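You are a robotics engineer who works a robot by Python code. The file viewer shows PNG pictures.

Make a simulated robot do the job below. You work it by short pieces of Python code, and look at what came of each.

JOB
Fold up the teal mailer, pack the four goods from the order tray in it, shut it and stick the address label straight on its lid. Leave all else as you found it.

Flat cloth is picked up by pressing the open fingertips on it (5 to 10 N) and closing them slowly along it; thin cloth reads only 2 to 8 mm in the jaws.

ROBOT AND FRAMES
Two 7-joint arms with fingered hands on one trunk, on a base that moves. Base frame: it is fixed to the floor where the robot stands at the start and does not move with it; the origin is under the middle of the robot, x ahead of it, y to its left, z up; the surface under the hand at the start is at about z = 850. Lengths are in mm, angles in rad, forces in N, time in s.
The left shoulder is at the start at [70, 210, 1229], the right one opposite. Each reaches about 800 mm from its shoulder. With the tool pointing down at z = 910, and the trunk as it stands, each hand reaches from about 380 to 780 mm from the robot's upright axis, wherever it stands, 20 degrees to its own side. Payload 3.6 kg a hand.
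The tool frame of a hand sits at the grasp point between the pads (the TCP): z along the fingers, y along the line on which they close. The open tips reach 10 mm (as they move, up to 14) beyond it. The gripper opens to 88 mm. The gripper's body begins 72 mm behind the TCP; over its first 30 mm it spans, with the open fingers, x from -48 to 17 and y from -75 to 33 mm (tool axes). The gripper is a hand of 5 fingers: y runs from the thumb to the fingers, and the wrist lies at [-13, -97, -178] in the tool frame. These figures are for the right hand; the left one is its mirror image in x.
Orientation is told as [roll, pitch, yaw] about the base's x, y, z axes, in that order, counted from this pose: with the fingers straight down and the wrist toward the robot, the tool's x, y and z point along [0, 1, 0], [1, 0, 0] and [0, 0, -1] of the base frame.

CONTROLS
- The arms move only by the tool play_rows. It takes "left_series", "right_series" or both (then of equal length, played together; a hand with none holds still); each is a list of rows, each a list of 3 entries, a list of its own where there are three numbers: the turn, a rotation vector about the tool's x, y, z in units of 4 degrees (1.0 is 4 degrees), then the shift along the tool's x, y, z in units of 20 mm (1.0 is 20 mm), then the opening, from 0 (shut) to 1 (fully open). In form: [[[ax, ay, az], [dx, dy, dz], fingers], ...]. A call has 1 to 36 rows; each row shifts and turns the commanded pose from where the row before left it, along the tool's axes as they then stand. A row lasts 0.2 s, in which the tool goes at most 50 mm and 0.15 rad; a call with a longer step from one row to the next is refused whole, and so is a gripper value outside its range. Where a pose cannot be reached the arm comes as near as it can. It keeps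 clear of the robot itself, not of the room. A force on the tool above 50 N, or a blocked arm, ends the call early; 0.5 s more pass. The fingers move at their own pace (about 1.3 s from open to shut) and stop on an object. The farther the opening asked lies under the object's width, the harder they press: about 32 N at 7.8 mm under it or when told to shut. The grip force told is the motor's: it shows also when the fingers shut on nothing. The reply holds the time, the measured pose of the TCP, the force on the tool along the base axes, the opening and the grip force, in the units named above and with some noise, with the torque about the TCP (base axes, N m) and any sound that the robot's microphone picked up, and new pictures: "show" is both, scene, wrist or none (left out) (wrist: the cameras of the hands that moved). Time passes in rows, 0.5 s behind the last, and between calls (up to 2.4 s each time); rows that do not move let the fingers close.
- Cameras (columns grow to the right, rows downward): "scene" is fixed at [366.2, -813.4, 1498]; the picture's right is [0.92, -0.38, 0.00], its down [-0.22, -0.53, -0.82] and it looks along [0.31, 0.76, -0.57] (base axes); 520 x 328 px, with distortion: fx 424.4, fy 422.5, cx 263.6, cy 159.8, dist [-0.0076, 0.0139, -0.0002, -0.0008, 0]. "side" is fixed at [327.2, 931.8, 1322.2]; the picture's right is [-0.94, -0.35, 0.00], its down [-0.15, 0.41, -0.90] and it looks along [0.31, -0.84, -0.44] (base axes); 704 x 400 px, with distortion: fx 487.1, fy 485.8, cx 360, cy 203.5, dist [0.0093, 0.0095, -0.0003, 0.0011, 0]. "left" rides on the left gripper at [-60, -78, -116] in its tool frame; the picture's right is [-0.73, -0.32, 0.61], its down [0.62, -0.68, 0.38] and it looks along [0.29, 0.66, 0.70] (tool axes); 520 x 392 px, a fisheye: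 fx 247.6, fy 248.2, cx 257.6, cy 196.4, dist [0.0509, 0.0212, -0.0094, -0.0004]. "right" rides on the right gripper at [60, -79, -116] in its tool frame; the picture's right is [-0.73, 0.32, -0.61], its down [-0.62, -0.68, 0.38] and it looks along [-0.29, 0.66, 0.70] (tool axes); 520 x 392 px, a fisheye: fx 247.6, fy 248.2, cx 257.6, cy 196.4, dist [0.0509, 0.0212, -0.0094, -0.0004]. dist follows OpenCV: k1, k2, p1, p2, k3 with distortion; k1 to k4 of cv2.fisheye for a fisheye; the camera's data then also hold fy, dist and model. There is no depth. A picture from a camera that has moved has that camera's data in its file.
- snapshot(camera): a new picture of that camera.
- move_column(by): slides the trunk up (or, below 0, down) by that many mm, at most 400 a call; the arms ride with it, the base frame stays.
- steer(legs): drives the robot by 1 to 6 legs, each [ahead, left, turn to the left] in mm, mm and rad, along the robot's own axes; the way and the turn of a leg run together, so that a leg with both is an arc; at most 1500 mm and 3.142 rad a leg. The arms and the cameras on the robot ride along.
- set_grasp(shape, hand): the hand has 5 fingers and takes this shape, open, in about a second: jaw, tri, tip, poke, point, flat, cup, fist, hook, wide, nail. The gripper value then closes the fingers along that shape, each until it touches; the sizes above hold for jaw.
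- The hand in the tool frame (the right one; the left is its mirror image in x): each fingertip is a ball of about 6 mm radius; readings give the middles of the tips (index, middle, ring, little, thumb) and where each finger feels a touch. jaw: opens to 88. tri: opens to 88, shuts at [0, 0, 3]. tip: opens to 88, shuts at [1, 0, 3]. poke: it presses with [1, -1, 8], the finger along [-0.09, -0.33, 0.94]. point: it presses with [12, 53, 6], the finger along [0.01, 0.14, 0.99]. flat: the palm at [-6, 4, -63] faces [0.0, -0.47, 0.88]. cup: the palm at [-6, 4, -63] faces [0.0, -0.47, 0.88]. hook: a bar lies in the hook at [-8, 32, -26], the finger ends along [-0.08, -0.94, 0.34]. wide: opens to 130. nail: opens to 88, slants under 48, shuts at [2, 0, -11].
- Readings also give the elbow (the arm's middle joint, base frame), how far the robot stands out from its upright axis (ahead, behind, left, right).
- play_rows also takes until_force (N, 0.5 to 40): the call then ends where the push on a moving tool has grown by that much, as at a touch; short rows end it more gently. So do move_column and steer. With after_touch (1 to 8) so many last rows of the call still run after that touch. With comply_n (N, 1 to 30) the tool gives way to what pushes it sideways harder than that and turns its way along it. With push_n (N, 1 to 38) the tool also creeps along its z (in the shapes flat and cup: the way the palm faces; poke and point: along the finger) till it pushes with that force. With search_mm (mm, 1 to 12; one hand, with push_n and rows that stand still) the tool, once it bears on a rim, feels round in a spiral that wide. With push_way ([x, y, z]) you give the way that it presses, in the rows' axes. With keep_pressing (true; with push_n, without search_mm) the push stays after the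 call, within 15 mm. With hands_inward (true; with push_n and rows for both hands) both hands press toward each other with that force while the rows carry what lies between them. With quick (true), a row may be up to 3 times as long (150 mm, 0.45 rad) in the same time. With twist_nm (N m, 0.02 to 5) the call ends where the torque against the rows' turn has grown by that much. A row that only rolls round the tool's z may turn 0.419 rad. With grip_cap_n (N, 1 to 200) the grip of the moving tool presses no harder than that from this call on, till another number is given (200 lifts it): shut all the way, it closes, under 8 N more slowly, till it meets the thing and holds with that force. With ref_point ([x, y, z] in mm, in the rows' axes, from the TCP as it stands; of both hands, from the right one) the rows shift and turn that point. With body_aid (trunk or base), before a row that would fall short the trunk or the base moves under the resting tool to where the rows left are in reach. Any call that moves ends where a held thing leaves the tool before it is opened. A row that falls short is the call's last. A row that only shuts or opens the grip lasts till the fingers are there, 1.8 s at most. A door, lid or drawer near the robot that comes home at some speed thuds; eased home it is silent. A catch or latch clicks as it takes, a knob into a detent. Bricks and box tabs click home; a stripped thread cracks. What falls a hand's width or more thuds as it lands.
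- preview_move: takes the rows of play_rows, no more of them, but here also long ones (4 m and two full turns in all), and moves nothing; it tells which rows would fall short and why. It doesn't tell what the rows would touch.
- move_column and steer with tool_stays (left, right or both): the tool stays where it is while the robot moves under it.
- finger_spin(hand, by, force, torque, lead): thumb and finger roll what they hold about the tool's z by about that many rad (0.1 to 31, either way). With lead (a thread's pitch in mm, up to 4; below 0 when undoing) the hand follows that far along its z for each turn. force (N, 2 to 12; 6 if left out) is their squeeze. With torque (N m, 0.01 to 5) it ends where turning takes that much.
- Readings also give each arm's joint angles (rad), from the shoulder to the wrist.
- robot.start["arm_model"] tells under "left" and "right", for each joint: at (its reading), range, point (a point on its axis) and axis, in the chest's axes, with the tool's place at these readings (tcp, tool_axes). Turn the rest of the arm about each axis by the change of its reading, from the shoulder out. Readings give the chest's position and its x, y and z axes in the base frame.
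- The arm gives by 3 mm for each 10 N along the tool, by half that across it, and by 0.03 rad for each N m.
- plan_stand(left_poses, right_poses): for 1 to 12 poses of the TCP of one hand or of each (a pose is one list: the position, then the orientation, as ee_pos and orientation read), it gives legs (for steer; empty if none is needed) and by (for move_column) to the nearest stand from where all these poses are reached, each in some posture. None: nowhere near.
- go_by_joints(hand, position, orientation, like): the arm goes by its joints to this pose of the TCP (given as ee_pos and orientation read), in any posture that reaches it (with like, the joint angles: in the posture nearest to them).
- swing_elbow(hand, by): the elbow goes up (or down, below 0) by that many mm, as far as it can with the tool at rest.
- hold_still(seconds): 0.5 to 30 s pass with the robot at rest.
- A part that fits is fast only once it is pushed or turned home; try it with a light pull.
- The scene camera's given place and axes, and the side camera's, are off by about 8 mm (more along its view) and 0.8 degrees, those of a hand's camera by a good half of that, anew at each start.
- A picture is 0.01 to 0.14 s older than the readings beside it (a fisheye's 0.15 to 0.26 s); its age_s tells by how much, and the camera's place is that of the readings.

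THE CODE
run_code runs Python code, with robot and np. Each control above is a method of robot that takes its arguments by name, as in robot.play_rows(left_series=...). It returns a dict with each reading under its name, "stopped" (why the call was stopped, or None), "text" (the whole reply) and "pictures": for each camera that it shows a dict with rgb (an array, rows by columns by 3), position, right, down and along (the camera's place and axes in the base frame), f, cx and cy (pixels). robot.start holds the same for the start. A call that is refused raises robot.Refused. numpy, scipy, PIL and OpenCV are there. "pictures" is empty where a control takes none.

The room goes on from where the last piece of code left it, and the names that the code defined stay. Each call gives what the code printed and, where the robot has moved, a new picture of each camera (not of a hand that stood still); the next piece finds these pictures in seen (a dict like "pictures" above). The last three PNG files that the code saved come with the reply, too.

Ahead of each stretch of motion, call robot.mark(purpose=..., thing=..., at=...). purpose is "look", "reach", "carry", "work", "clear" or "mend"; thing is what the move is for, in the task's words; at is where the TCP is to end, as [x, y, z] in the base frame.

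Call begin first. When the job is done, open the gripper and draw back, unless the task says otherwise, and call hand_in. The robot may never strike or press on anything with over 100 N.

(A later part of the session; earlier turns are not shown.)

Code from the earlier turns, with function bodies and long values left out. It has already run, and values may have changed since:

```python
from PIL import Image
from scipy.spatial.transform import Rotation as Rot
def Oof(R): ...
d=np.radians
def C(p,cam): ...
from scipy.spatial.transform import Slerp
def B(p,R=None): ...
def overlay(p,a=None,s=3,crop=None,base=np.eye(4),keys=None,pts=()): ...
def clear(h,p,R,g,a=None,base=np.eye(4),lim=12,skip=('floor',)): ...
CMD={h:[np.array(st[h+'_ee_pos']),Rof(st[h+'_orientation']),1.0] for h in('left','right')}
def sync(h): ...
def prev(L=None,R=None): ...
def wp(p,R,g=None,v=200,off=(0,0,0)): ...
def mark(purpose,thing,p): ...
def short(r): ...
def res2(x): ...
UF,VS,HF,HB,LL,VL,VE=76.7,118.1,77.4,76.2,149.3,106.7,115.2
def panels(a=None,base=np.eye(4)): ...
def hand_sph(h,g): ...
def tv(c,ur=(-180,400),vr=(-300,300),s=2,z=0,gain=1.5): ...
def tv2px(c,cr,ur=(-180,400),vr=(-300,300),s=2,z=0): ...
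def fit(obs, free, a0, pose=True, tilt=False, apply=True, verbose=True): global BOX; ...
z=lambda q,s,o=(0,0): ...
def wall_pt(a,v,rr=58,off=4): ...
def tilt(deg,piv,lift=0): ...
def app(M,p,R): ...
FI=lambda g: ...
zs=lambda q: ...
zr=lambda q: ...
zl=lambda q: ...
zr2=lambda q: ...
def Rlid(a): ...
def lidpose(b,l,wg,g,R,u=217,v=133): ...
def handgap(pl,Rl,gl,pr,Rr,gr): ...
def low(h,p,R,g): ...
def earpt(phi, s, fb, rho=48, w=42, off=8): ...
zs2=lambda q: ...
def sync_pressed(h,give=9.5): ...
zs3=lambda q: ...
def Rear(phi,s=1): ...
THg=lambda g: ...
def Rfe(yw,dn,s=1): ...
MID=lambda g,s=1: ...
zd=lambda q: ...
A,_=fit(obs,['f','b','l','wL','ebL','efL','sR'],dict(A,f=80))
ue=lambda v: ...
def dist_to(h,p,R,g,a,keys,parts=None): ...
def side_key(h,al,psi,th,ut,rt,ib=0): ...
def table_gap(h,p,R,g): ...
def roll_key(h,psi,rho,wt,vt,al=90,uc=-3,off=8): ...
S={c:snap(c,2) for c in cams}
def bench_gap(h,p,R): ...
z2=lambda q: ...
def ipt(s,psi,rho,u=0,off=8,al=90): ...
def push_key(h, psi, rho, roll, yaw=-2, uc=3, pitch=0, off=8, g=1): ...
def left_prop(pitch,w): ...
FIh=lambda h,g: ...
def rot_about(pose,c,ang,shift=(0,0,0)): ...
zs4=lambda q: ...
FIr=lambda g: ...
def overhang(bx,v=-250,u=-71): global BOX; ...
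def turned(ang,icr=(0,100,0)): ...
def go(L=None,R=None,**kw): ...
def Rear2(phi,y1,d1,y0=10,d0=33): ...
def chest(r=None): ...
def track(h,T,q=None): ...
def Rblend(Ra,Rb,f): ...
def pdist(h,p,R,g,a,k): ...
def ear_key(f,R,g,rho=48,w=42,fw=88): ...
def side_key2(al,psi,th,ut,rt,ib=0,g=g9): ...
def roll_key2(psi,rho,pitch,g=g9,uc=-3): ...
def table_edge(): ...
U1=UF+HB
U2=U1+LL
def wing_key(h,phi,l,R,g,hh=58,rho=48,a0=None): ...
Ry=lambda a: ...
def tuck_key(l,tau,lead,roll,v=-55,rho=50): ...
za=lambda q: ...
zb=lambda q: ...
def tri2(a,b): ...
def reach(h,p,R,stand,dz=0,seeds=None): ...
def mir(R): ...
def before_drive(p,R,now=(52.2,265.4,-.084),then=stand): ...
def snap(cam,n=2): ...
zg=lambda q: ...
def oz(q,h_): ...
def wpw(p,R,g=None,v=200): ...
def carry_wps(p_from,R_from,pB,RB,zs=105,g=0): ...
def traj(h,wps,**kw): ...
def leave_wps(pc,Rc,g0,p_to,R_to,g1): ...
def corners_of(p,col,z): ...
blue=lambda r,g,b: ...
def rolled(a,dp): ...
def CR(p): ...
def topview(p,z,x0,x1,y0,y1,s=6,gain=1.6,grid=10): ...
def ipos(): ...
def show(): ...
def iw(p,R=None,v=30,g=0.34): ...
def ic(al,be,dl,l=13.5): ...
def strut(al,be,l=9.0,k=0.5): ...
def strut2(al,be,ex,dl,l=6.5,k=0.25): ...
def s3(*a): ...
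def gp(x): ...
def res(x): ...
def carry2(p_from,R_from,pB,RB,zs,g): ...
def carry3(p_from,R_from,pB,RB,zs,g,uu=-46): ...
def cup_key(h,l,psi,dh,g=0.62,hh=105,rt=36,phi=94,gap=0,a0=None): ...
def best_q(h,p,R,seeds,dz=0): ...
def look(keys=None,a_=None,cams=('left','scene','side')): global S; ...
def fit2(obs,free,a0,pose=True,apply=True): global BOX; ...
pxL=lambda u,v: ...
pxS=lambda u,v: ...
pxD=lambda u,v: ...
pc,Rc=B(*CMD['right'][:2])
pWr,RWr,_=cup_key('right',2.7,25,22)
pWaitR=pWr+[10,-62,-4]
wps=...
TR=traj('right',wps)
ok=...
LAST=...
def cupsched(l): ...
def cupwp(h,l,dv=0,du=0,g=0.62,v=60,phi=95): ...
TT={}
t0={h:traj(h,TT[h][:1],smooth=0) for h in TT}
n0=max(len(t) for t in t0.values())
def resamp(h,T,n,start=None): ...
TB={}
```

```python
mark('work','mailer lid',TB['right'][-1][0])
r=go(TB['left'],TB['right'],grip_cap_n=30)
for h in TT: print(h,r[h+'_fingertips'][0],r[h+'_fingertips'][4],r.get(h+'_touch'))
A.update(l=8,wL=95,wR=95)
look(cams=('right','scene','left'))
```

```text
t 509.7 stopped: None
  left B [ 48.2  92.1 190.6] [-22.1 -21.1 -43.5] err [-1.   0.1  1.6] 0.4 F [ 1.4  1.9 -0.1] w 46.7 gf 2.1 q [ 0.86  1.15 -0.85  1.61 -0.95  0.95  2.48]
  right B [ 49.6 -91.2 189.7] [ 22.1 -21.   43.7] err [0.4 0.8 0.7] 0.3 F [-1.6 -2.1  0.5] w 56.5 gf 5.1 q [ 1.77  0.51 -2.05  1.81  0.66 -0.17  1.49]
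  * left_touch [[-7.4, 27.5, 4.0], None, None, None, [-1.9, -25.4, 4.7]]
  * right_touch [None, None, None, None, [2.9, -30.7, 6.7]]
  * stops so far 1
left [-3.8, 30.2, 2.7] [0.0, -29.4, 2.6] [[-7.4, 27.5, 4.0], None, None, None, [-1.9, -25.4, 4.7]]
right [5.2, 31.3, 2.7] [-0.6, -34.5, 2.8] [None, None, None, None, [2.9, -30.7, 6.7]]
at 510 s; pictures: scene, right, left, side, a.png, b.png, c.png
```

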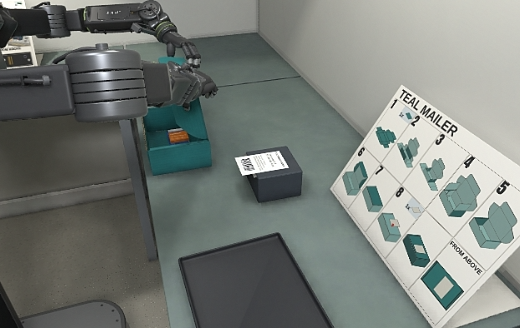

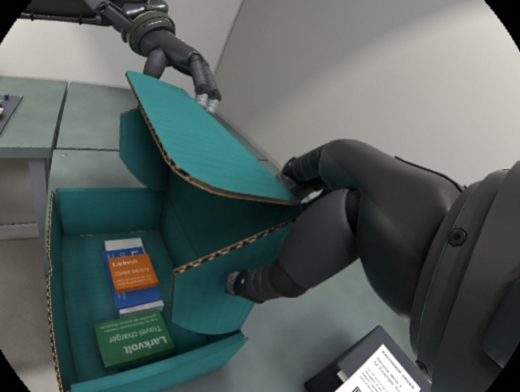

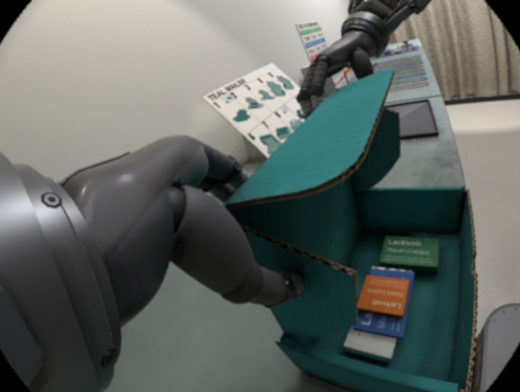

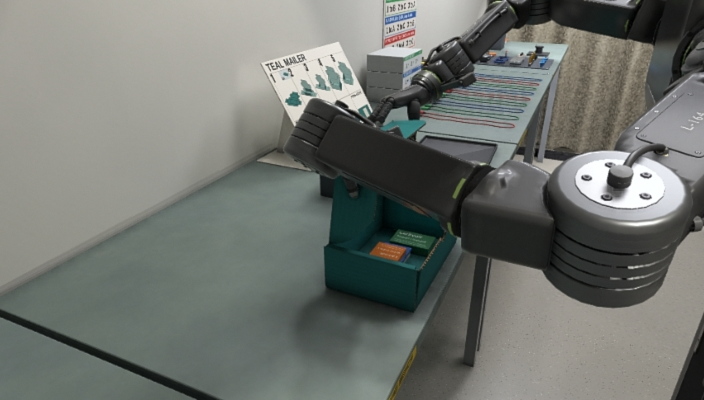

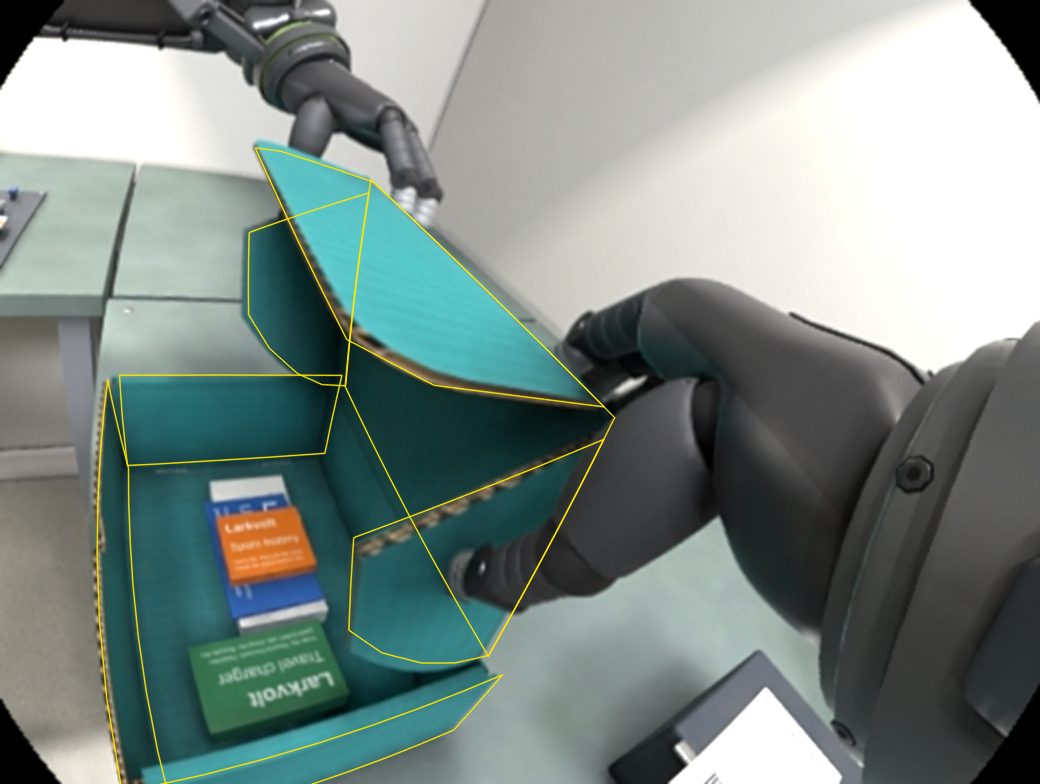

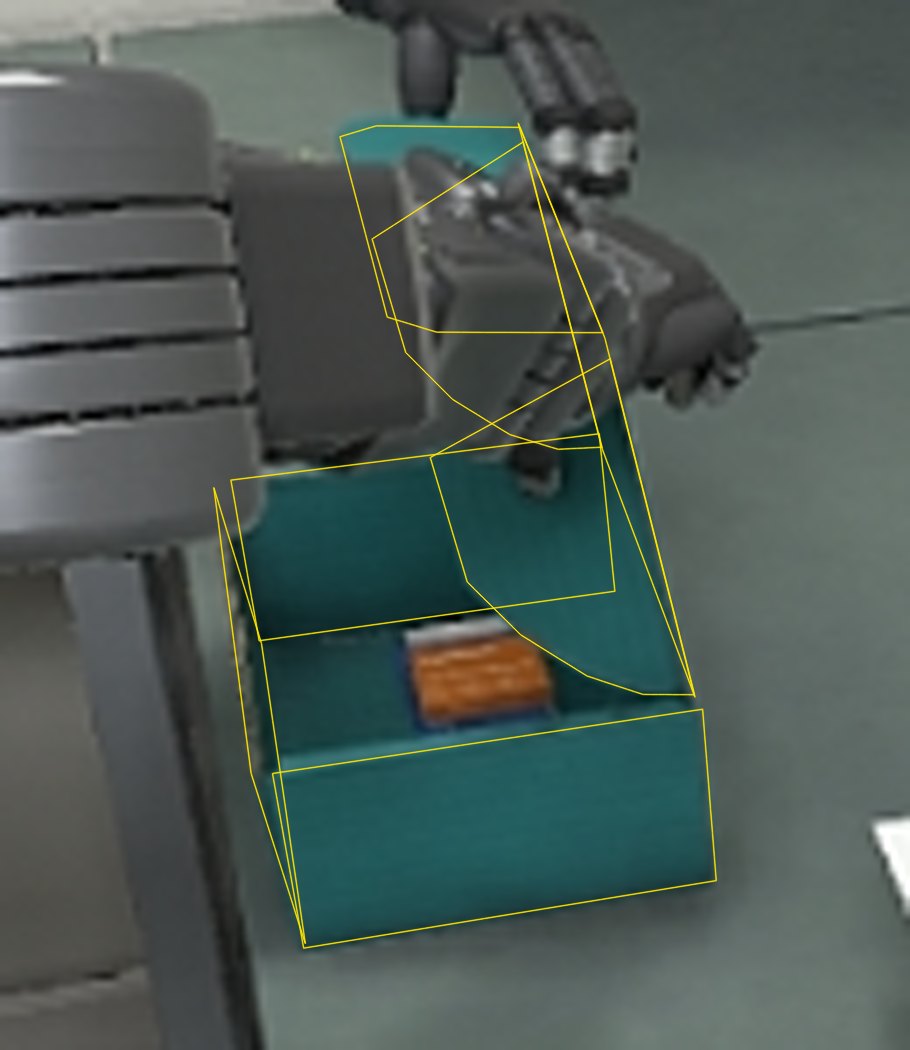

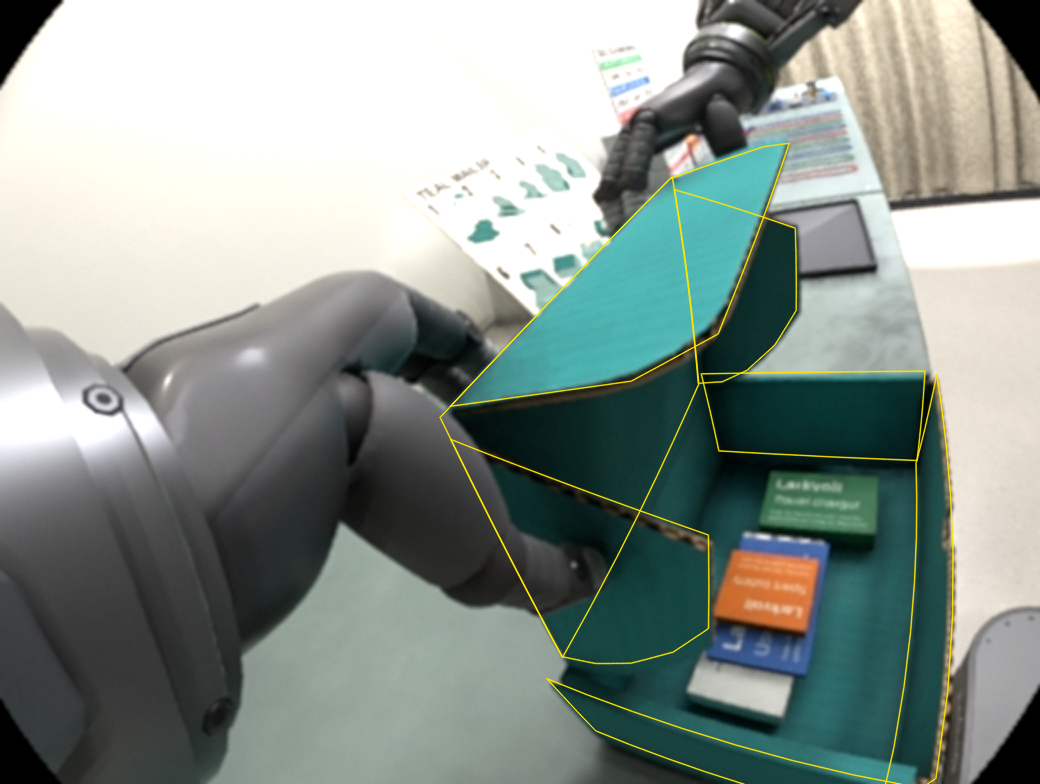

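```python
TB={}
for h in TT:
    TB[h]=traj(h,[cupwp(h,10,-2.5,0,v=25)]+[cupwp(h,l,-2.5,0,v=50) for l in (16,24,32,38)],smooth=.3)
print(len(TB['left']),len(TB['right']))
r=go(TB['left'],TB['right'],until_force=7)
for h in TT: print(h,r[h+'_fingertips'][0],r[h+'_fingertips'][4],r.get(h+'_touch'))
A.update(l=38,wL=94,wR=94)
look(cams=('right','scene','left'))
```

```text
8 8
t 513.4 stopped: None
  left B [ -0.1  86.5 156.4] [ -5.5 -29.9 -53.4] err [-0.7 -1.2  1.1] 0.2 F [0.6 2.6 1.6] w 49.2 gf 0.5 q [ 0.51  1.35 -0.73  1.88 -0.75  0.62  2.  ]
  right B [  0.2 -87.6 156.3] [  4.9 -29.7  53.5] err [-0.4  0.1  1. ] 0.4 F [ 0.2 -1.3  1.2] w 49.5 gf 0.9 q [ 1.45  0.6  -1.81  2.05  0.18 -0.52  1.39]
  * left_touch [[-6.9, 27.1, 5.4], None, None, None, [-1.4, -28.8, 4.6]]
  * right_touch [[9.2, 25.2, 5.1], None, None, None, [2.5, -30.0, 4.9]]
  * stops so far 1
left [-3.8, 30.2, 2.7] [1.1, -32.8, 1.9] [[-6.9, 27.1, 5.4], None, None, None, [-1.4, -28.8, 4.6]]
right [4.7, 29.3, 2.8] [-0.6, -32.8, 3.1] [[9.2, 25.2, 5.1], None, None, None, [2.5, -30.0, 4.9]]
at 513 s; pictures: scene, right, left, side, a.png, b.png, c.png
```

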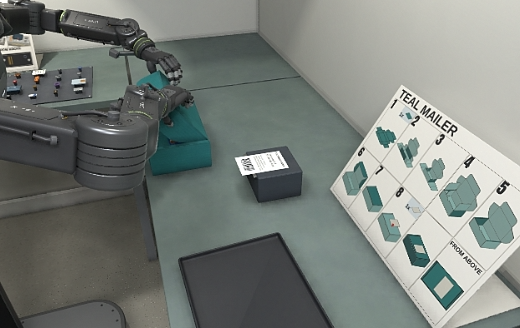

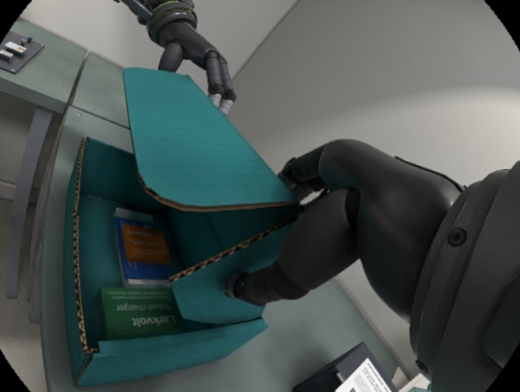

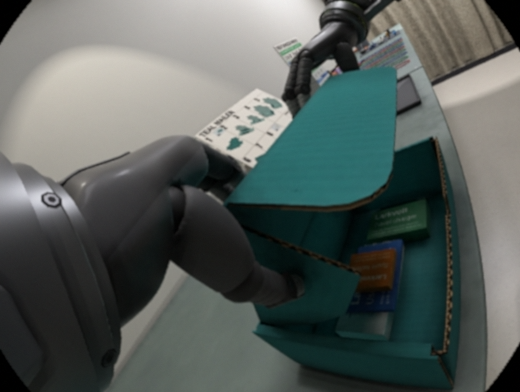

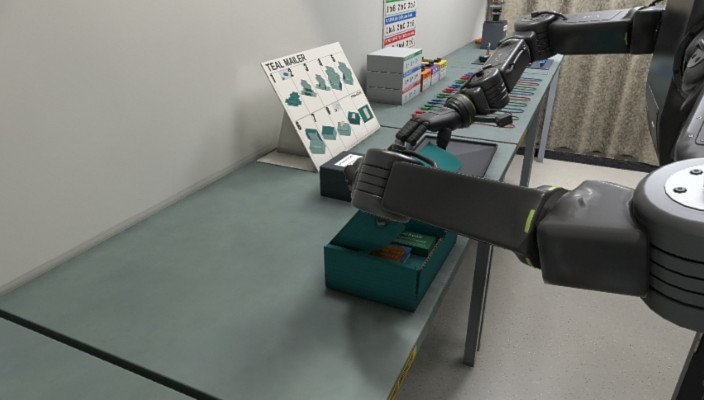

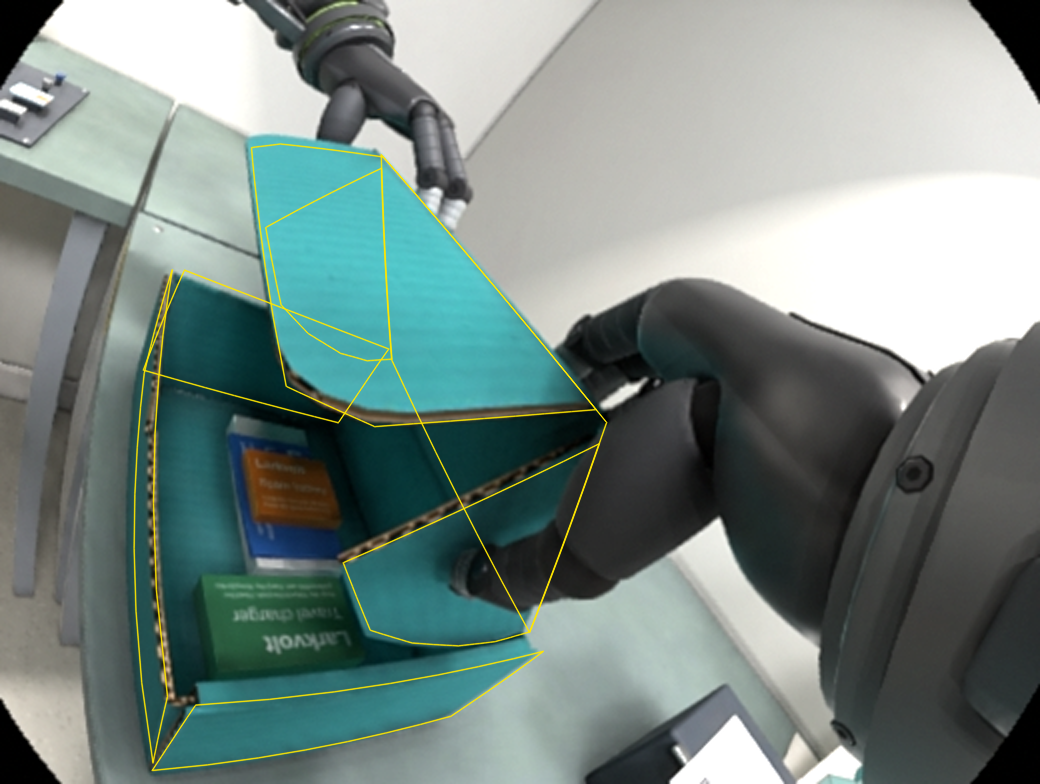

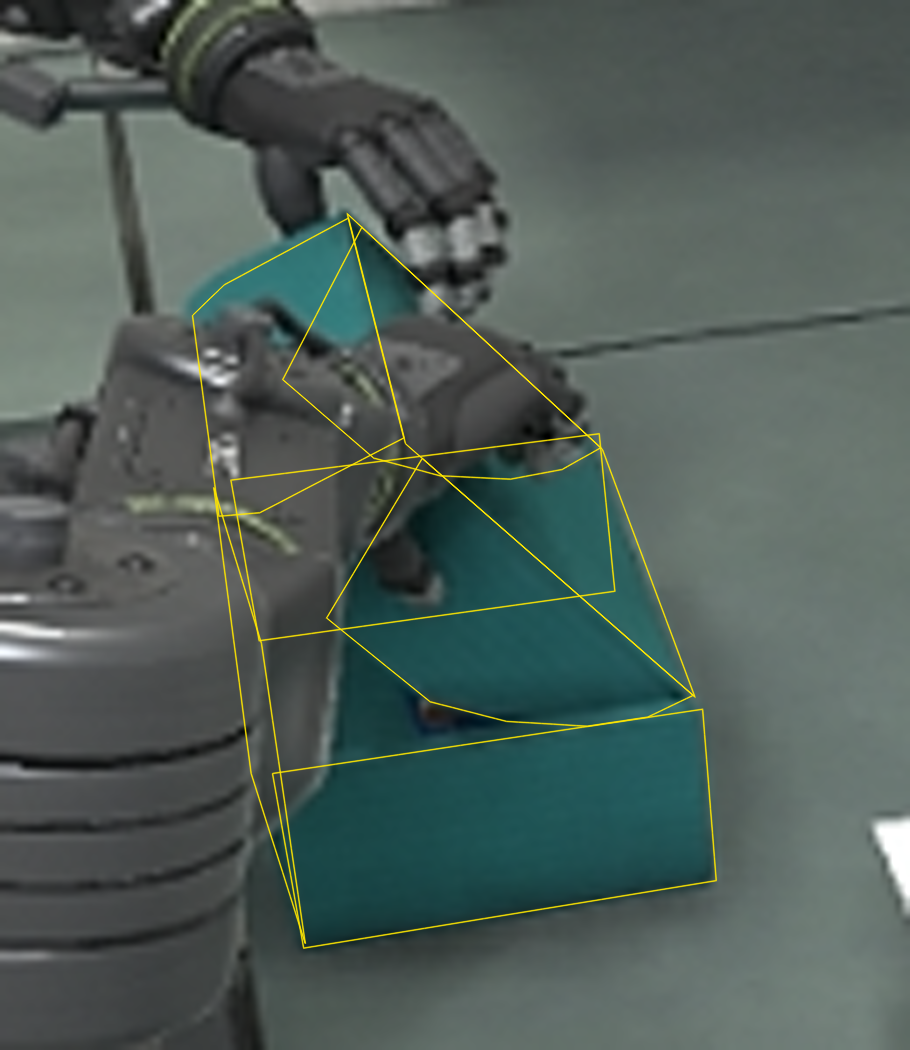

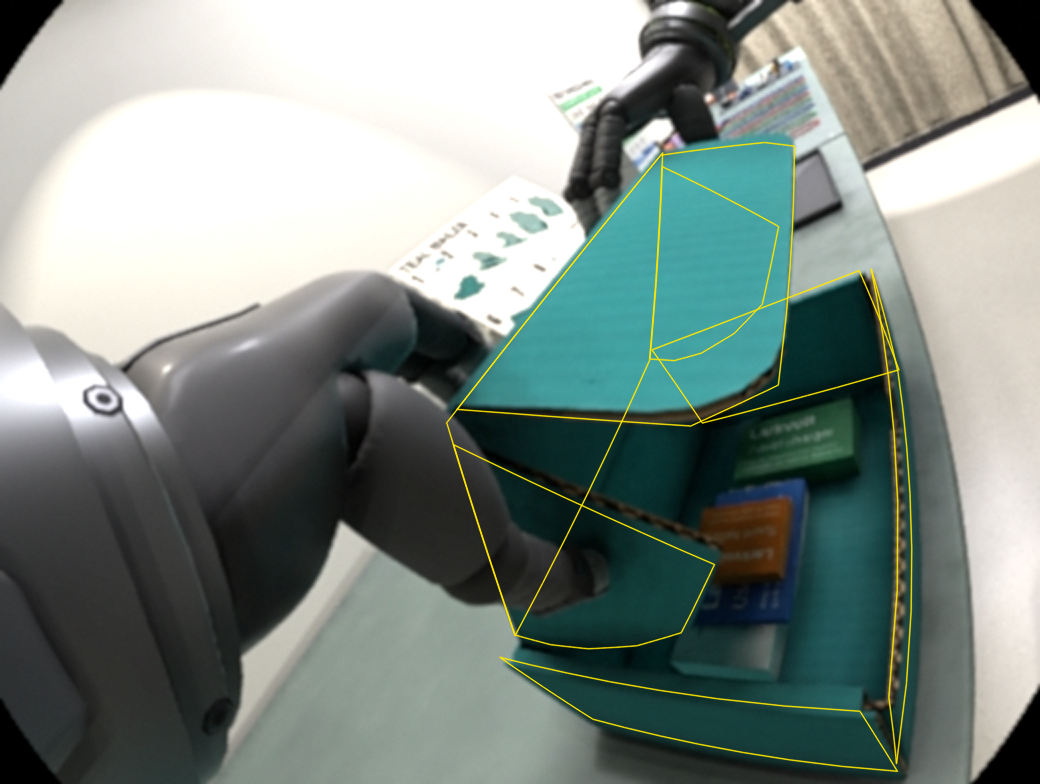

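```python
def tcup(l,tau,v=45,g=0.62,rt=38,roll=0,lift=0,out=0,h='left'):
    a={**A,'l':l,'t':tau,'wL':90,'wR':90};M=panels(a)['lid'][0]
    tT=np.array([0,-7-41*g,2.]);tI=np.array([0,6+40*g,2.7]);Ls=np.linalg.norm(tI-tT)
    t_=d(tau);Tl=np.array([U2+rt*np.cos(t_)+(7.6+out)*np.sin(t_),v,rt*np.sin(t_)-(7.6+out)*np.cos(t_)])
    dr=-7.6-Tl[2];dh=-np.sqrt(Ls**2-dr**2);y=np.array([dh,0,dr])/Ls;zz=np.array([dr,0,-dh])/Ls
    Rl=np.stack([np.cross(y,zz),y,zz],1)@Rot.from_rotvec([0,d(roll),0]).as_matrix()
    R=M[:3,:3]@Rl;return M[:3,:3]@(Tl-[0,0,lift])+M[:3,3]-R@tT,R,a
LT=56
for l,tau in ((56,75),(56,104),(63,104),(70,100),(75,98)):
    p,R,a=tcup(l,tau);pr_,Rr_,_=cup_key('right',min(l,LT),*cupsched(min(l,LT)))
    M=panels(a)['tuck'][0];tip=M[:3,:3]@np.array([U2+71,0,-2])+M[:3,3]
    print(l,tau,p.round(0),np.degrees(Oof(R)).round(0),'tip',tip.round(1),clear('left',p,R,.6,a,lim=10),handgap(p,R,.62,pr_,Rr_,.62),best_q('left',p,R,[np.array(LAST['left_joint angles'])]))
M=panels(A)['front'][0];print('front top',(M[:3,:3]@np.array([-UF-HF,0,0])+M[:3,3]).round(1))
for l in (50,56,62):
    p,R,a=cup_key('right',l,*cupsched(l));print(l,clear('right',p,R,.6,a,lim=12))
```

```text
56 75 [-49.  45. 147.] [ 0. -8.  0.] tip [-102.     0.   114.6] {'lid': ('middle', -0.3), 'tuck': ('thumb', -0.0)} ('index', 'index', 93) (0.02, array([ 1.5,  1.2, -1.8,  2.5,  0.5, -1.2,  1.4]))
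56 104 [-36.  45. 136.] [  0. -13.   0.] tip [-73.2   0.   93.7] {'lid': ('middle', -0.1), 'tuck': ('thumb', 0.0)} ('index', 'index', 91) (0.05, array([ 1.2,  1.2, -1.6,  2.5,  0.4, -1.2,  1.4]))
63 104 [-43.  45. 122.] [  0. -20.   0.] tip [-74.2   0.   75.3] {'lid': ('middle', -0.1), 'tuck': ('thumb', 0.0)} ('index', 'index', 91) (0.01, array([ 0.7,  1.2, -1.2,  2.5,  0.1, -1.2,  1.4]))
70 100 [-50.  45. 108.] [  0. -27.   0.] tip [-77.9   0.   57.7] {'front': ('thumb', 9.2), 'lid': ('middle', -0.1), 'tuck': ('thumb', 0.0)} ('index', 'index', 92) (0.02, array([ 0. ,  1. , -0.6,  2.5, -0.2, -1.1,  1.2]))
75 98 [-53.  45.  97.] [  0. -32.   0.] tip [-78.2   0.   44.6] {'front': ('thumb', -1.2), 'lid': ('middle', -0.1), 'tuck': ('thumb', 0.0)} ('index', 'index', 94) (0.04, array([ 0. ,  1.1, -0.7,  2.5, -0.4, -1.1,  1.4]))
front top [-84.8   0.   77. ]
50 {'lid': ('index', -0.3), 'wR': ('thumb', 0.6)}
56 {'lid': ('index', -0.3), 'wR': ('thumb', 0.6)}
62 {'lid': ('index', -0.3), 'wR': ('thumb', 0.6), 'sR': ('thumb', 11.1), 'stR': ('thumb', 9.0), 'iR': ('thumb', 10.2)}
at 513 s; pictures: none, as the robot has not moved
```

```python
qR=np.array(LAST['right_joint angles'])
pl_,Rl_,_=cup_key('left',LT,*cupsched(LT))
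for roll in (0,-12,12):
  for l,tau in ((56,75),(56,104),(70,100)):
    p,R,a=tcup(l,tau,v=-40,roll=roll,h='right')
    print(roll,l,tau,p.round(0),np.degrees(Oof(R)).round(0),clear('right',p,R,.6,a,lim=10),handgap(pl_,Rl_,.62,p,R,.62),best_q('right',p,R,[qR]))
```

```text
0 56 75 [-49. -40. 147.] [ 0. -8.  0.] {'lid': ('middle', -0.3), 'tuck': ('thumb', -0.0)} ('index', 'index', 88) (0.13, array([ 2.1, -0.3, -2.2,  1.9,  1.2, -1.2,  2.3]))
0 56 104 [-36. -40. 136.] [  0. -13.   0.] {'lid': ('middle', -0.1), 'tuck': ('thumb', 0.0)} ('index', 'index', 86) (0.09, array([ 2.1, -0.3, -2.2,  1.8,  1.1, -1.2,  2.4]))
0 70 100 [-50. -40. 108.] [  0. -27.   0.] {'front': ('thumb', 9.2), 'lid': ('middle', -0.1), 'tuck': ('thumb', 0.0)} ('index', 'index', 87) (-0.17, array([ 2. , -0.4, -2.3,  1.9,  0.9, -1.4,  2.6]))
-12 56 75 [-49. -40. 147.] [-12.  -8.   0.] {'lid': ('index', -0.7), 'tuck': ('thumb', -0.0)} ('index', 'index', 81) (0.0, array([ 2.1, -0.4, -2.2,  1.7,  1.4, -1.3,  2.1]))
-12 56 104 [-36. -40. 136.] [-12. -13.  -0.] {'lid': ('index', -0.5), 'tuck': ('thumb', 0.0)} ('index', 'index', 77) (0.0, array([ 2. , -0.4, -2.2,  1.7,  1.2, -1.4,  2.2]))
-12 70 100 [-50. -40. 108.] [-12. -27.  -0.] {'front': ('thumb', 9.2), 'lid': ('index', -0.5), 'tuck': ('thumb', 0.0)} ('index', 'index', 81) (-0.36, array([ 2. , -0.4, -2.3,  1.8,  1. , -1.4,  2.4]))
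12 56 75 [-49. -40. 147.] [12. -8.  0.] {'lid': ('middle', -1.6), 'tuck': ('thumb', -0.0)} ('index', 'index', 88) (0.25, array([ 2.1, -0.2, -2.2,  2. ,  0.9, -1.1,  2.5]))
12 56 104 [-36. -40. 136.] [ 12. -13.   0.] {'lid': ('middle', -1.4), 'tuck': ('thumb', 0.0)} ('index', 'index', 86) (0.21, array([ 2. , -0.2, -2.2,  2. ,  0.8, -1.2,  2.6]))
12 70 100 [-50. -40. 108.] [ 12. -27.   0.] {'front': ('thumb', 9.2), 'lid': ('middle', -1.4), 'tuck': ('thumb', 0.0)} ('index', 'index', 90) (0.14, array([ 0.1, -0.2, -1. ,  2. , -0.8, -1.3,  0.9]))
at 513 s; pictures: none, as the robot has not moved
```

```python
def tcup2(l,tau,v=72,dv=-28,psi=20,g=0.62,rt=38,lift=0,out=0):
    a={**A,'l':l,'t':tau,'wL':89,'wR':89};M=panels(a)['lid'][0]
    tT=np.array([0,-7-41*g,2.]);tI=np.array([-4,6+40*g,2.7]);Ls=np.linalg.norm(tI-tT)
    t_=d(tau);Tl=np.array([U2+rt*np.cos(t_)+(7.6+out)*np.sin(t_),v,rt*np.sin(t_)-(7.6+out)*np.cos(t_)])
    dr=-7.6-Tl[2];dh=-np.sqrt(Ls**2-dr**2-dv**2);y=np.array([dh,dv,dr])/Ls
    n=np.array([-1,0,1.]);n-=y*(n@y);n/=np.linalg.norm(n);e=np.cross(y,n);e*=-np.sign(e[1]);zz=np.cos(d(psi))*n+np.sin(d(psi))*e
    yt=(tI-tT)/Ls;zt=np.array([0,0,1.])-yt*yt[2];zt/=np.linalg.norm(zt)
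    Rl=np.stack([np.cross(y,zz),y,zz],1)@np.stack([np.cross(yt,zt),yt,zt],1).T
    R=M[:3,:3]@Rl;return M[:3,:3]@(Tl-[0,0,lift])+M[:3,3]-R@tT,R,a
qL=np.array(LAST['left_joint angles']);pr_,Rr_,_=cup_key('right',LT,*cupsched(LT))
print(np.degrees(Oof(Rl_)).round(0),pl_.round(0))
for dv,psi in ((-28,0),(-28,15),(-28,30),(-20,20)):
  for l,tau in ((56,75),(56,104),(70,100)):
    p,R,a=tcup2(l,tau,dv=dv,psi=psi)
    print(dv,psi,l,tau,p.round(0),np.degrees(Oof(R)).round(0),clear('left',p,R,.6,a,lim=10),handgap(p,R,.62,pr_,Rr_,.62)[2],best_q('left',p,R,[qL]))
```

```text
[  4. -33. -57.] [-16.  91. 125.]
-28 0 56 75 [-52.  60. 150.] [  4. -14. -23.] {'lid': ('index', 0.4), 'tuck': ('thumb', -0.1)} 96 (0.05, array([ 0.1,  1.3, -0.3,  2.5,  0.7, -1. ,  0.6]))
-28 0 56 104 [-40.  60. 139.] [  4. -19. -24.] {'lid': ('index', 0.4), 'tuck': ('thumb', -0.0)} 94 (0.09, array([ 0.3,  1.4, -0.6,  2.4,  0.5, -0.7,  0.9]))
-28 0 70 100 [-54.  60. 110.] [ 11. -32. -27.] {'front': ('thumb', 9.2), 'lid': ('index', 0.4), 'tuck': ('thumb', -0.0)} 97 (0.08, array([ 0.2,  1.4, -0.9,  2.4, -0.4, -0.7,  1.5]))
-28 15 56 75 [-52.  60. 150.] [-11. -13. -23.] {'lid': ('index', 0.5), 'tuck': ('thumb', -0.1)} 97 (0.18, array([-0.5,  2.1,  0. ,  2.3, -0.1, -0.2,  2. ]))
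-28 15 56 104 [-39.  60. 139.] [-11. -18. -24.] {'lid': ('index', 0.6), 'tuck': ('thumb', -0.0)} 94 (0.22, array([-0.8,  1.8,  0.3,  2.3,  0.3, -0.2,  1.4]))
-28 15 70 100 [-54.  60. 110.] [ -5. -31. -27.] {'front': ('thumb', 9.2), 'lid': ('index', 0.6), 'tuck': ('thumb', -0.0)} 98 (0.2, array([ 0.2,  1.5, -0.8,  2.3, -0.5, -0.3,  1.8]))
-28 30 56 75 [-52.  60. 149.] [-26. -12. -23.] {'lid': ('middle', -1.2), 'tuck': ('thumb', -0.1)} 97 (-0.06, array([ 2.2,  1.4, -2.6,  2.2, -1.1,  0.3,  3. ]))
-28 30 56 104 [-39.  60. 138.] [-26. -17. -24.] {'lid': ('middle', -0.6), 'tuck': ('thumb', -0.1)} 95 (0.19, array([ 1.8,  1.5, -2.2,  2.1, -1. ,  0.2,  2.8]))
-28 30 70 100 [-53.  60. 109.] [-19. -30. -27.] {'front': ('thumb', 9.2), 'lid': ('middle', -0.6), 'tuck': ('thumb', -0.1)} 98 (0.36, array([-0.2,  1.4, -0.4,  2.2, -0.5,  0.1,  1.9]))
-20 20 56 75 [-50.  64. 148.] [-17. -10. -15.] {'lid': ('middle', -0.7), 'tuck': ('thumb', -0.1)} 104 (0.2, array([-0.5,  2.1,  0. ,  2.3,  0. , -0.2,  2.1]))
-20 20 56 104 [-37.  64. 137.] [-17. -15. -15.] {'lid': ('middle', -0.4), 'tuck': ('thumb', -0.0)} 102 (0.23, array([ 0.2,  1.4, -0.5,  2.3,  0.9, -0.5,  0.7]))
-20 20 70 100 [-51.  64. 108.] [-13. -29. -17.] {'front': ('thumb', 9.2), 'lid': ('middle', -0.4), 'tuck': ('thumb', -0.0)} 105 (0.21, array([ 0.3,  1.5, -0.9,  2.3, -0.4, -0.3,  1.8]))
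at 513 s; pictures: none, as the robot has not moved
```

```python
TB={}
for h in TT: TB[h]=traj(h,[cupwp(h,46,-1,0,v=55),cupwp(h,LT,0.5,0,v=50)],smooth=.3)
aT={**A,'l':LT,'t':75,'wL':89,'wR':89};M=panels(aT)['lid'][0];tT=np.array([0,-7-41*.62,2.])
kw=dict(v=78,dv=-30,psi=18)
pe,Re,_=tcup2(LT,75,out=5,lift=5,**kw);Ra=B(*TB['left'][-1][:2])[1]
def th(hh,v,rt,f,sp=90):
    R=Rblend(Ra,Re,f);return wp(M[:3,:3]@np.array([U1+hh,v,rt])+M[:3,3]-R@tT,R,0.62,sp)
wl=[th(112,124,29,.03,50),th(150,125,27,.2),th(174,112,27,.55),th(176,90,29,.9),wp(pe,Re,0.62,60)]+[wp(*tcup2(LT,t_,lift=lf,**kw)[:2],0.62,35) for t_,lf in((80,3),(92,2),(104,1))]
T2=traj('left',wl,start=TB['left'][-1],smooth=.35,wmax=.6);print(len(TB['left']),len(T2))
for p,R,g in T2:
    pb,Rb=B(p,R);print(pb.round(0),clear('left',pb,Rb,0.6,aT,lim=7))
print(short(prev(TB['left']+T2,TB['right'])));print(track('left',TB['left']+T2)[-1])
```

```text
5 13
[-16.  94. 128.] {'lid': ('index', 1.7), 'wL': ('thumb', 1.2)}
[-18. 101. 133.] {'lid': ('index', 5.7)}
[-30. 103. 143.] {}
[-43. 104. 153.] {}
[-51. 100. 159.] {}
[-58.  95. 164.] {}
[-59.  86. 163.] {}
[-58.  77. 160.] {'lid': ('index', 6.2)}
[-54.  67. 157.] {'lid': ('index', 5.6), 'tuck': ('thumb', 6.9)}
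[-50.  65. 152.] {'lid': ('index', 4.1), 'tuck': ('thumb', -0.3)}
[-46.  65. 147.] {'lid': ('index', 2.9), 'tuck': ('thumb', -5.5)}
[-42.  65. 142.] {'lid': ('index', 2.0), 'tuck': ('thumb', -7.4)}
[-40.  65. 140.] {'lid': ('index', 1.6), 'tuck': ('thumb', -6.7)}
preview 18 5 every row is in reach
left fingertips at the last pose, as now bent (base frame): [[518.0, 264.0, 1002.0], [525.0, 275.0, 999.0], [529.0, 290.0, 997.0], [536.0, 302.0, 1004.0], [470.0, 300.0, 981.0]]
right fingertips at the last pose, as now bent (base frame): [[519.0, 149.0, 991.0], [530.0, 141.0, 992.0], [536.0, 127.0, 992.0], [544.0, 116.0, 1002.0], [491.0, 105.0, 958.0]]
every row is in reach
(array([-0.64,  1.91,  0.09,  2.24, -0.6 , -0.11,  2.37]), np.float64(0.18811988462211982))
at 513 s; pictures: scene, side
```

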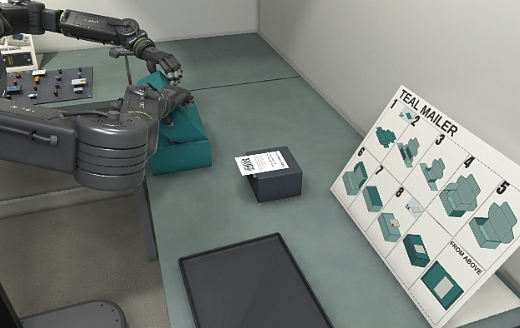

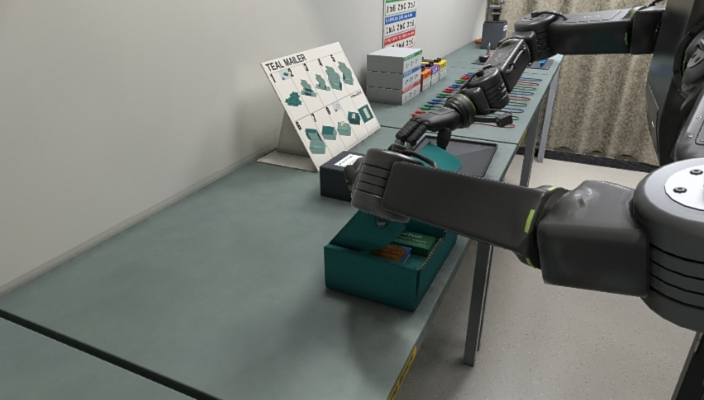

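```python
for h in TT: TB[h]=traj(h,[cupwp(h,46,0,0,v=55),cupwp(h,LT,4,0,v=50)],smooth=.3)
kw=dict(v=62,dv=-30,psi=20)
pe,Re,_=tcup2(LT,75,out=5,lift=5,**kw);Ra=B(*TB['left'][-1][:2])[1]
wl=[th(112,125,29,.03,50),th(150,125,27,.2),th(174,112,27,.55),th(176,84,29,.9),wp(pe,Re,0.62,60)]+[wp(*tcup2(LT,t_,lift=lf,**kw)[:2],0.62,30) for t_,lf in((80,2),(92,0.5),(104,0))]
T2=traj('left',wl,start=TB['left'][-1],smooth=.35,wmax=.6)
mark('work','mailer lid',T2[-1][0])
r=go(TB['left']+T2,TB['right'])
for h in TT: print(h,r[h+'_fingertips'][0],r[h+'_fingertips'][4],r.get(h+'_touch'))
A.update(l=LT,wL=88,wR=88,t=104)
look(cams=('right','side','left'))
```

```text
t 517.7 stopped: None
  left B [-41.2  48.9 140.4] [-15.6 -18.8 -26.3] err [-1.1 -0.3  1.4] 0.3 F [-2.9  1.   2.9] w 54.1 gf 0.0 q [-0.72  1.92  0.17  2.25 -0.5  -0.13  2.3 ]
  right B [-16.1 -94.1 125.2] [ -3.7 -32.3  56.6] err [-0.6 -0.2  0.3] 0.3 F [-0.8 -0.2 -0.2] w 56.2 gf 0.1 q [ 1.29  0.61 -1.8   2.11 -0.08 -0.65  1.38]
  * left_touch [None, None, None, None, [1.8, -32.3, 4.4]]
  * stops so far 1
left [-5.1, 32.6, 3.1] [-0.1, -34.9, 1.3] [None, None, None, None, [1.8, -32.3, 4.4]]
right [4.7, 33.1, 3.8] [-0.3, -33.8, 3.4] None
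at 518 s; pictures: scene, right, left, side, a.png, b.png, c.png
```

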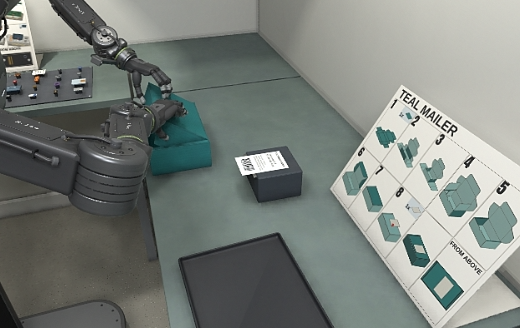

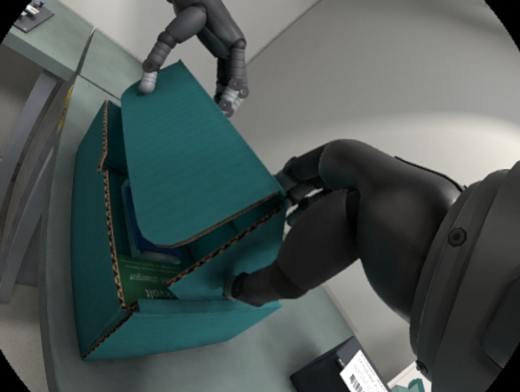

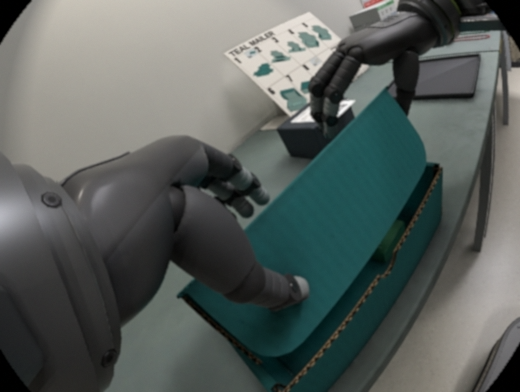

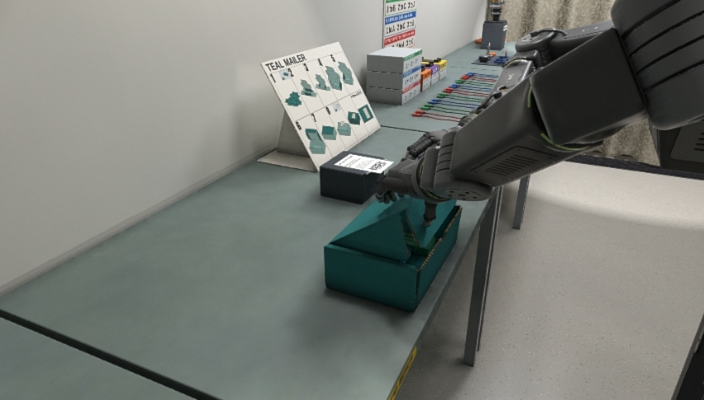

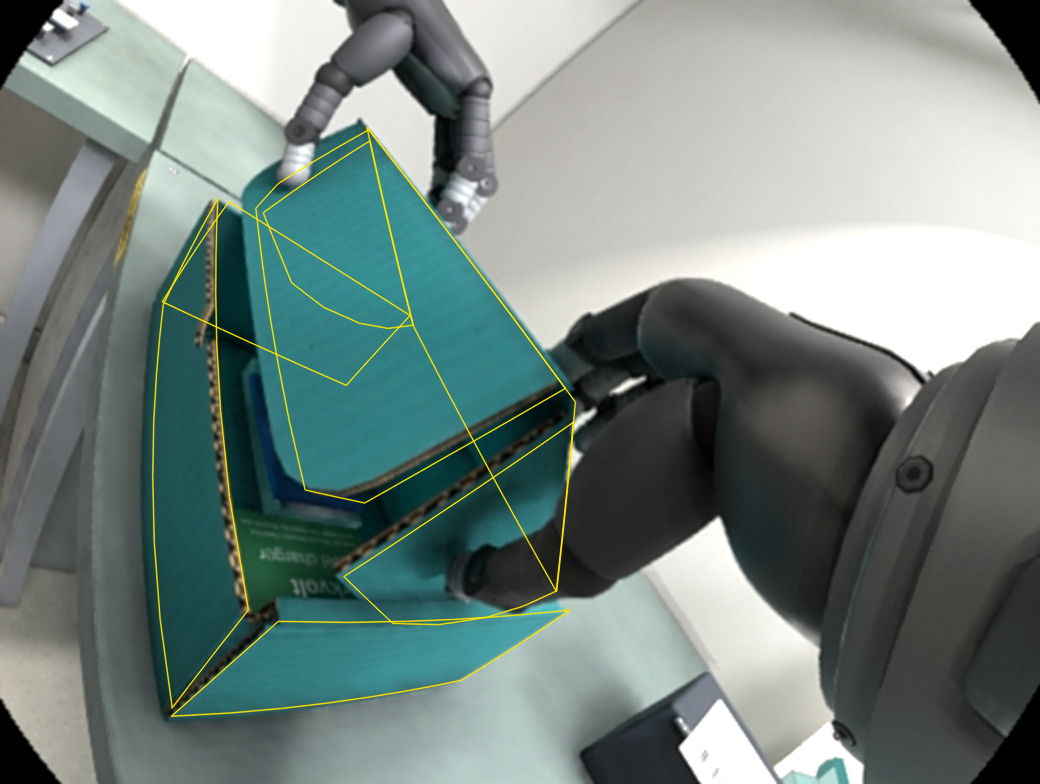

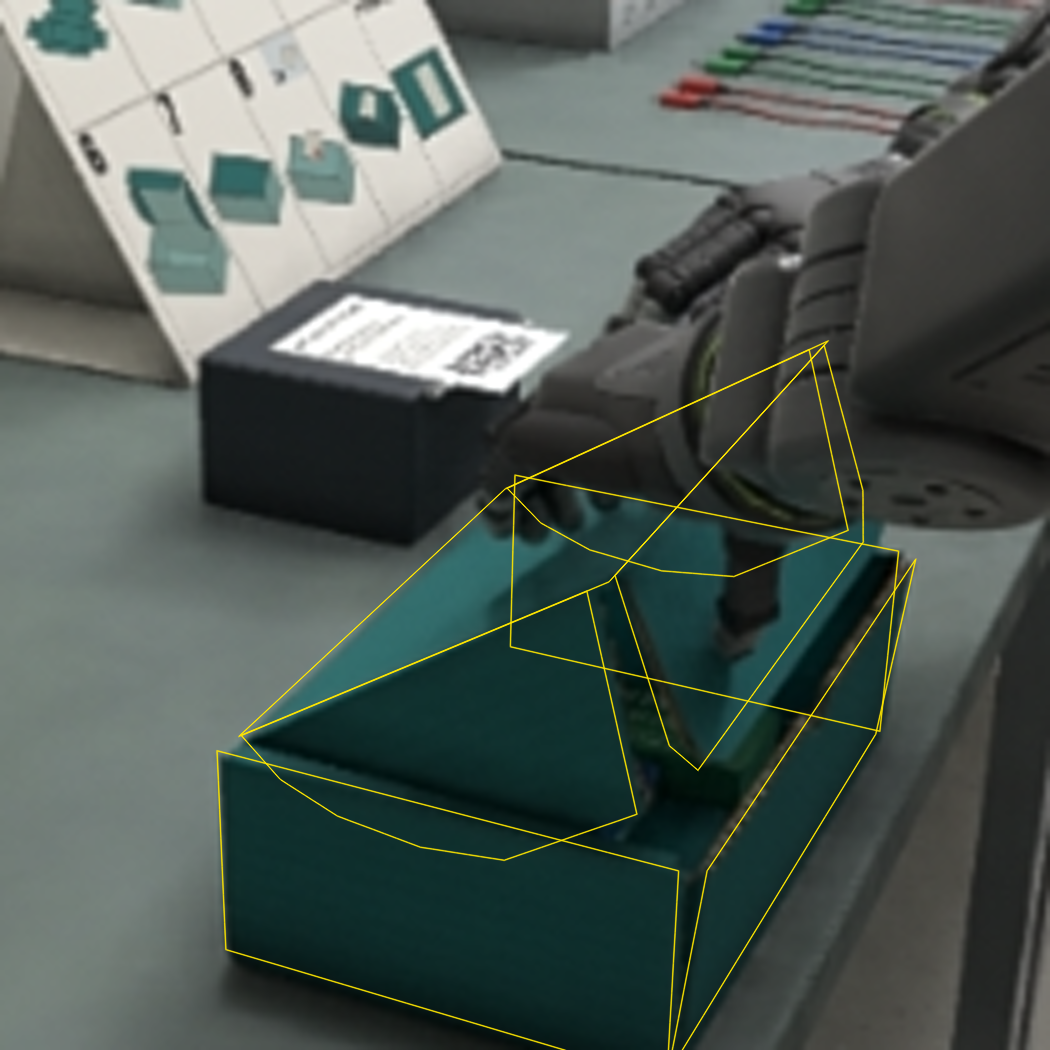

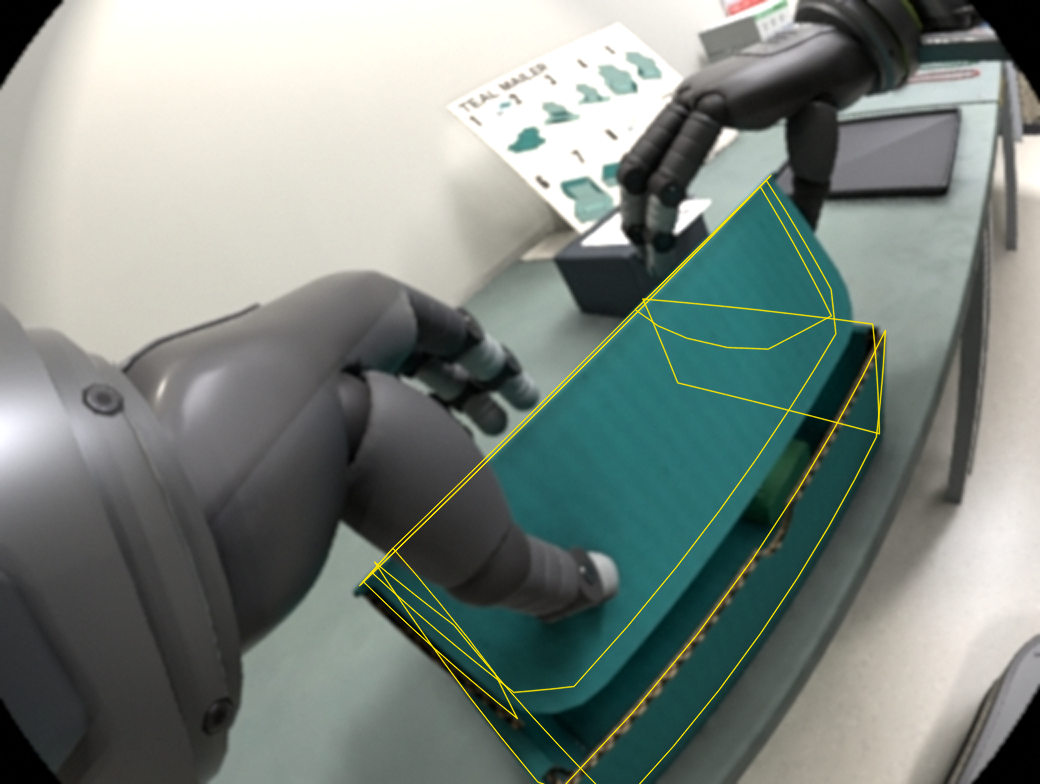

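```python
A.update(t=97,l=56)
for cam,nm in zip(('right','left'),'ab'):
    p=CR(S[cam]) if cam=='right' else C(S[cam],cam);p=dict(p);p['rgb']=np.clip(p['rgb']*1.6,0,255).astype(np.uint8)
    crop=(60,50,300,370) if cam=='right' else (170,80,460,392)
    Image.fromarray(overlay(p,A,3.3,crop,keys=['tuck','front'])).save(nm+'.png')
for l in (56,60,63,66,70):
  out=[]
  for t_ in (97,104):
    M=panels({**A,'l':l,'t':t_})['tuck'][0];out.append((M[:3,:3]@np.array([U2+71,0,-2])+M[:3,3]).round(1))
  print(l,out)
```

```text
56 [array([-81.1,   0. ,  97.3]), array([-73.2,   0. ,  93.7])]
60 [array([-82.2,   0. ,  86.3]), array([-74.1,   0. ,  83.2])]
63 [array([-82.5,   0. ,  77.9]), array([-74.2,   0. ,  75.3])]
66 [array([-82.4,   0. ,  69.6]), array([-74. ,   0. ,  67.4])]
70 [array([-81.5,   0. ,  58.5]), array([-73. ,   0. ,  56.9])]
at 518 s; pictures: a.png, b.png
```

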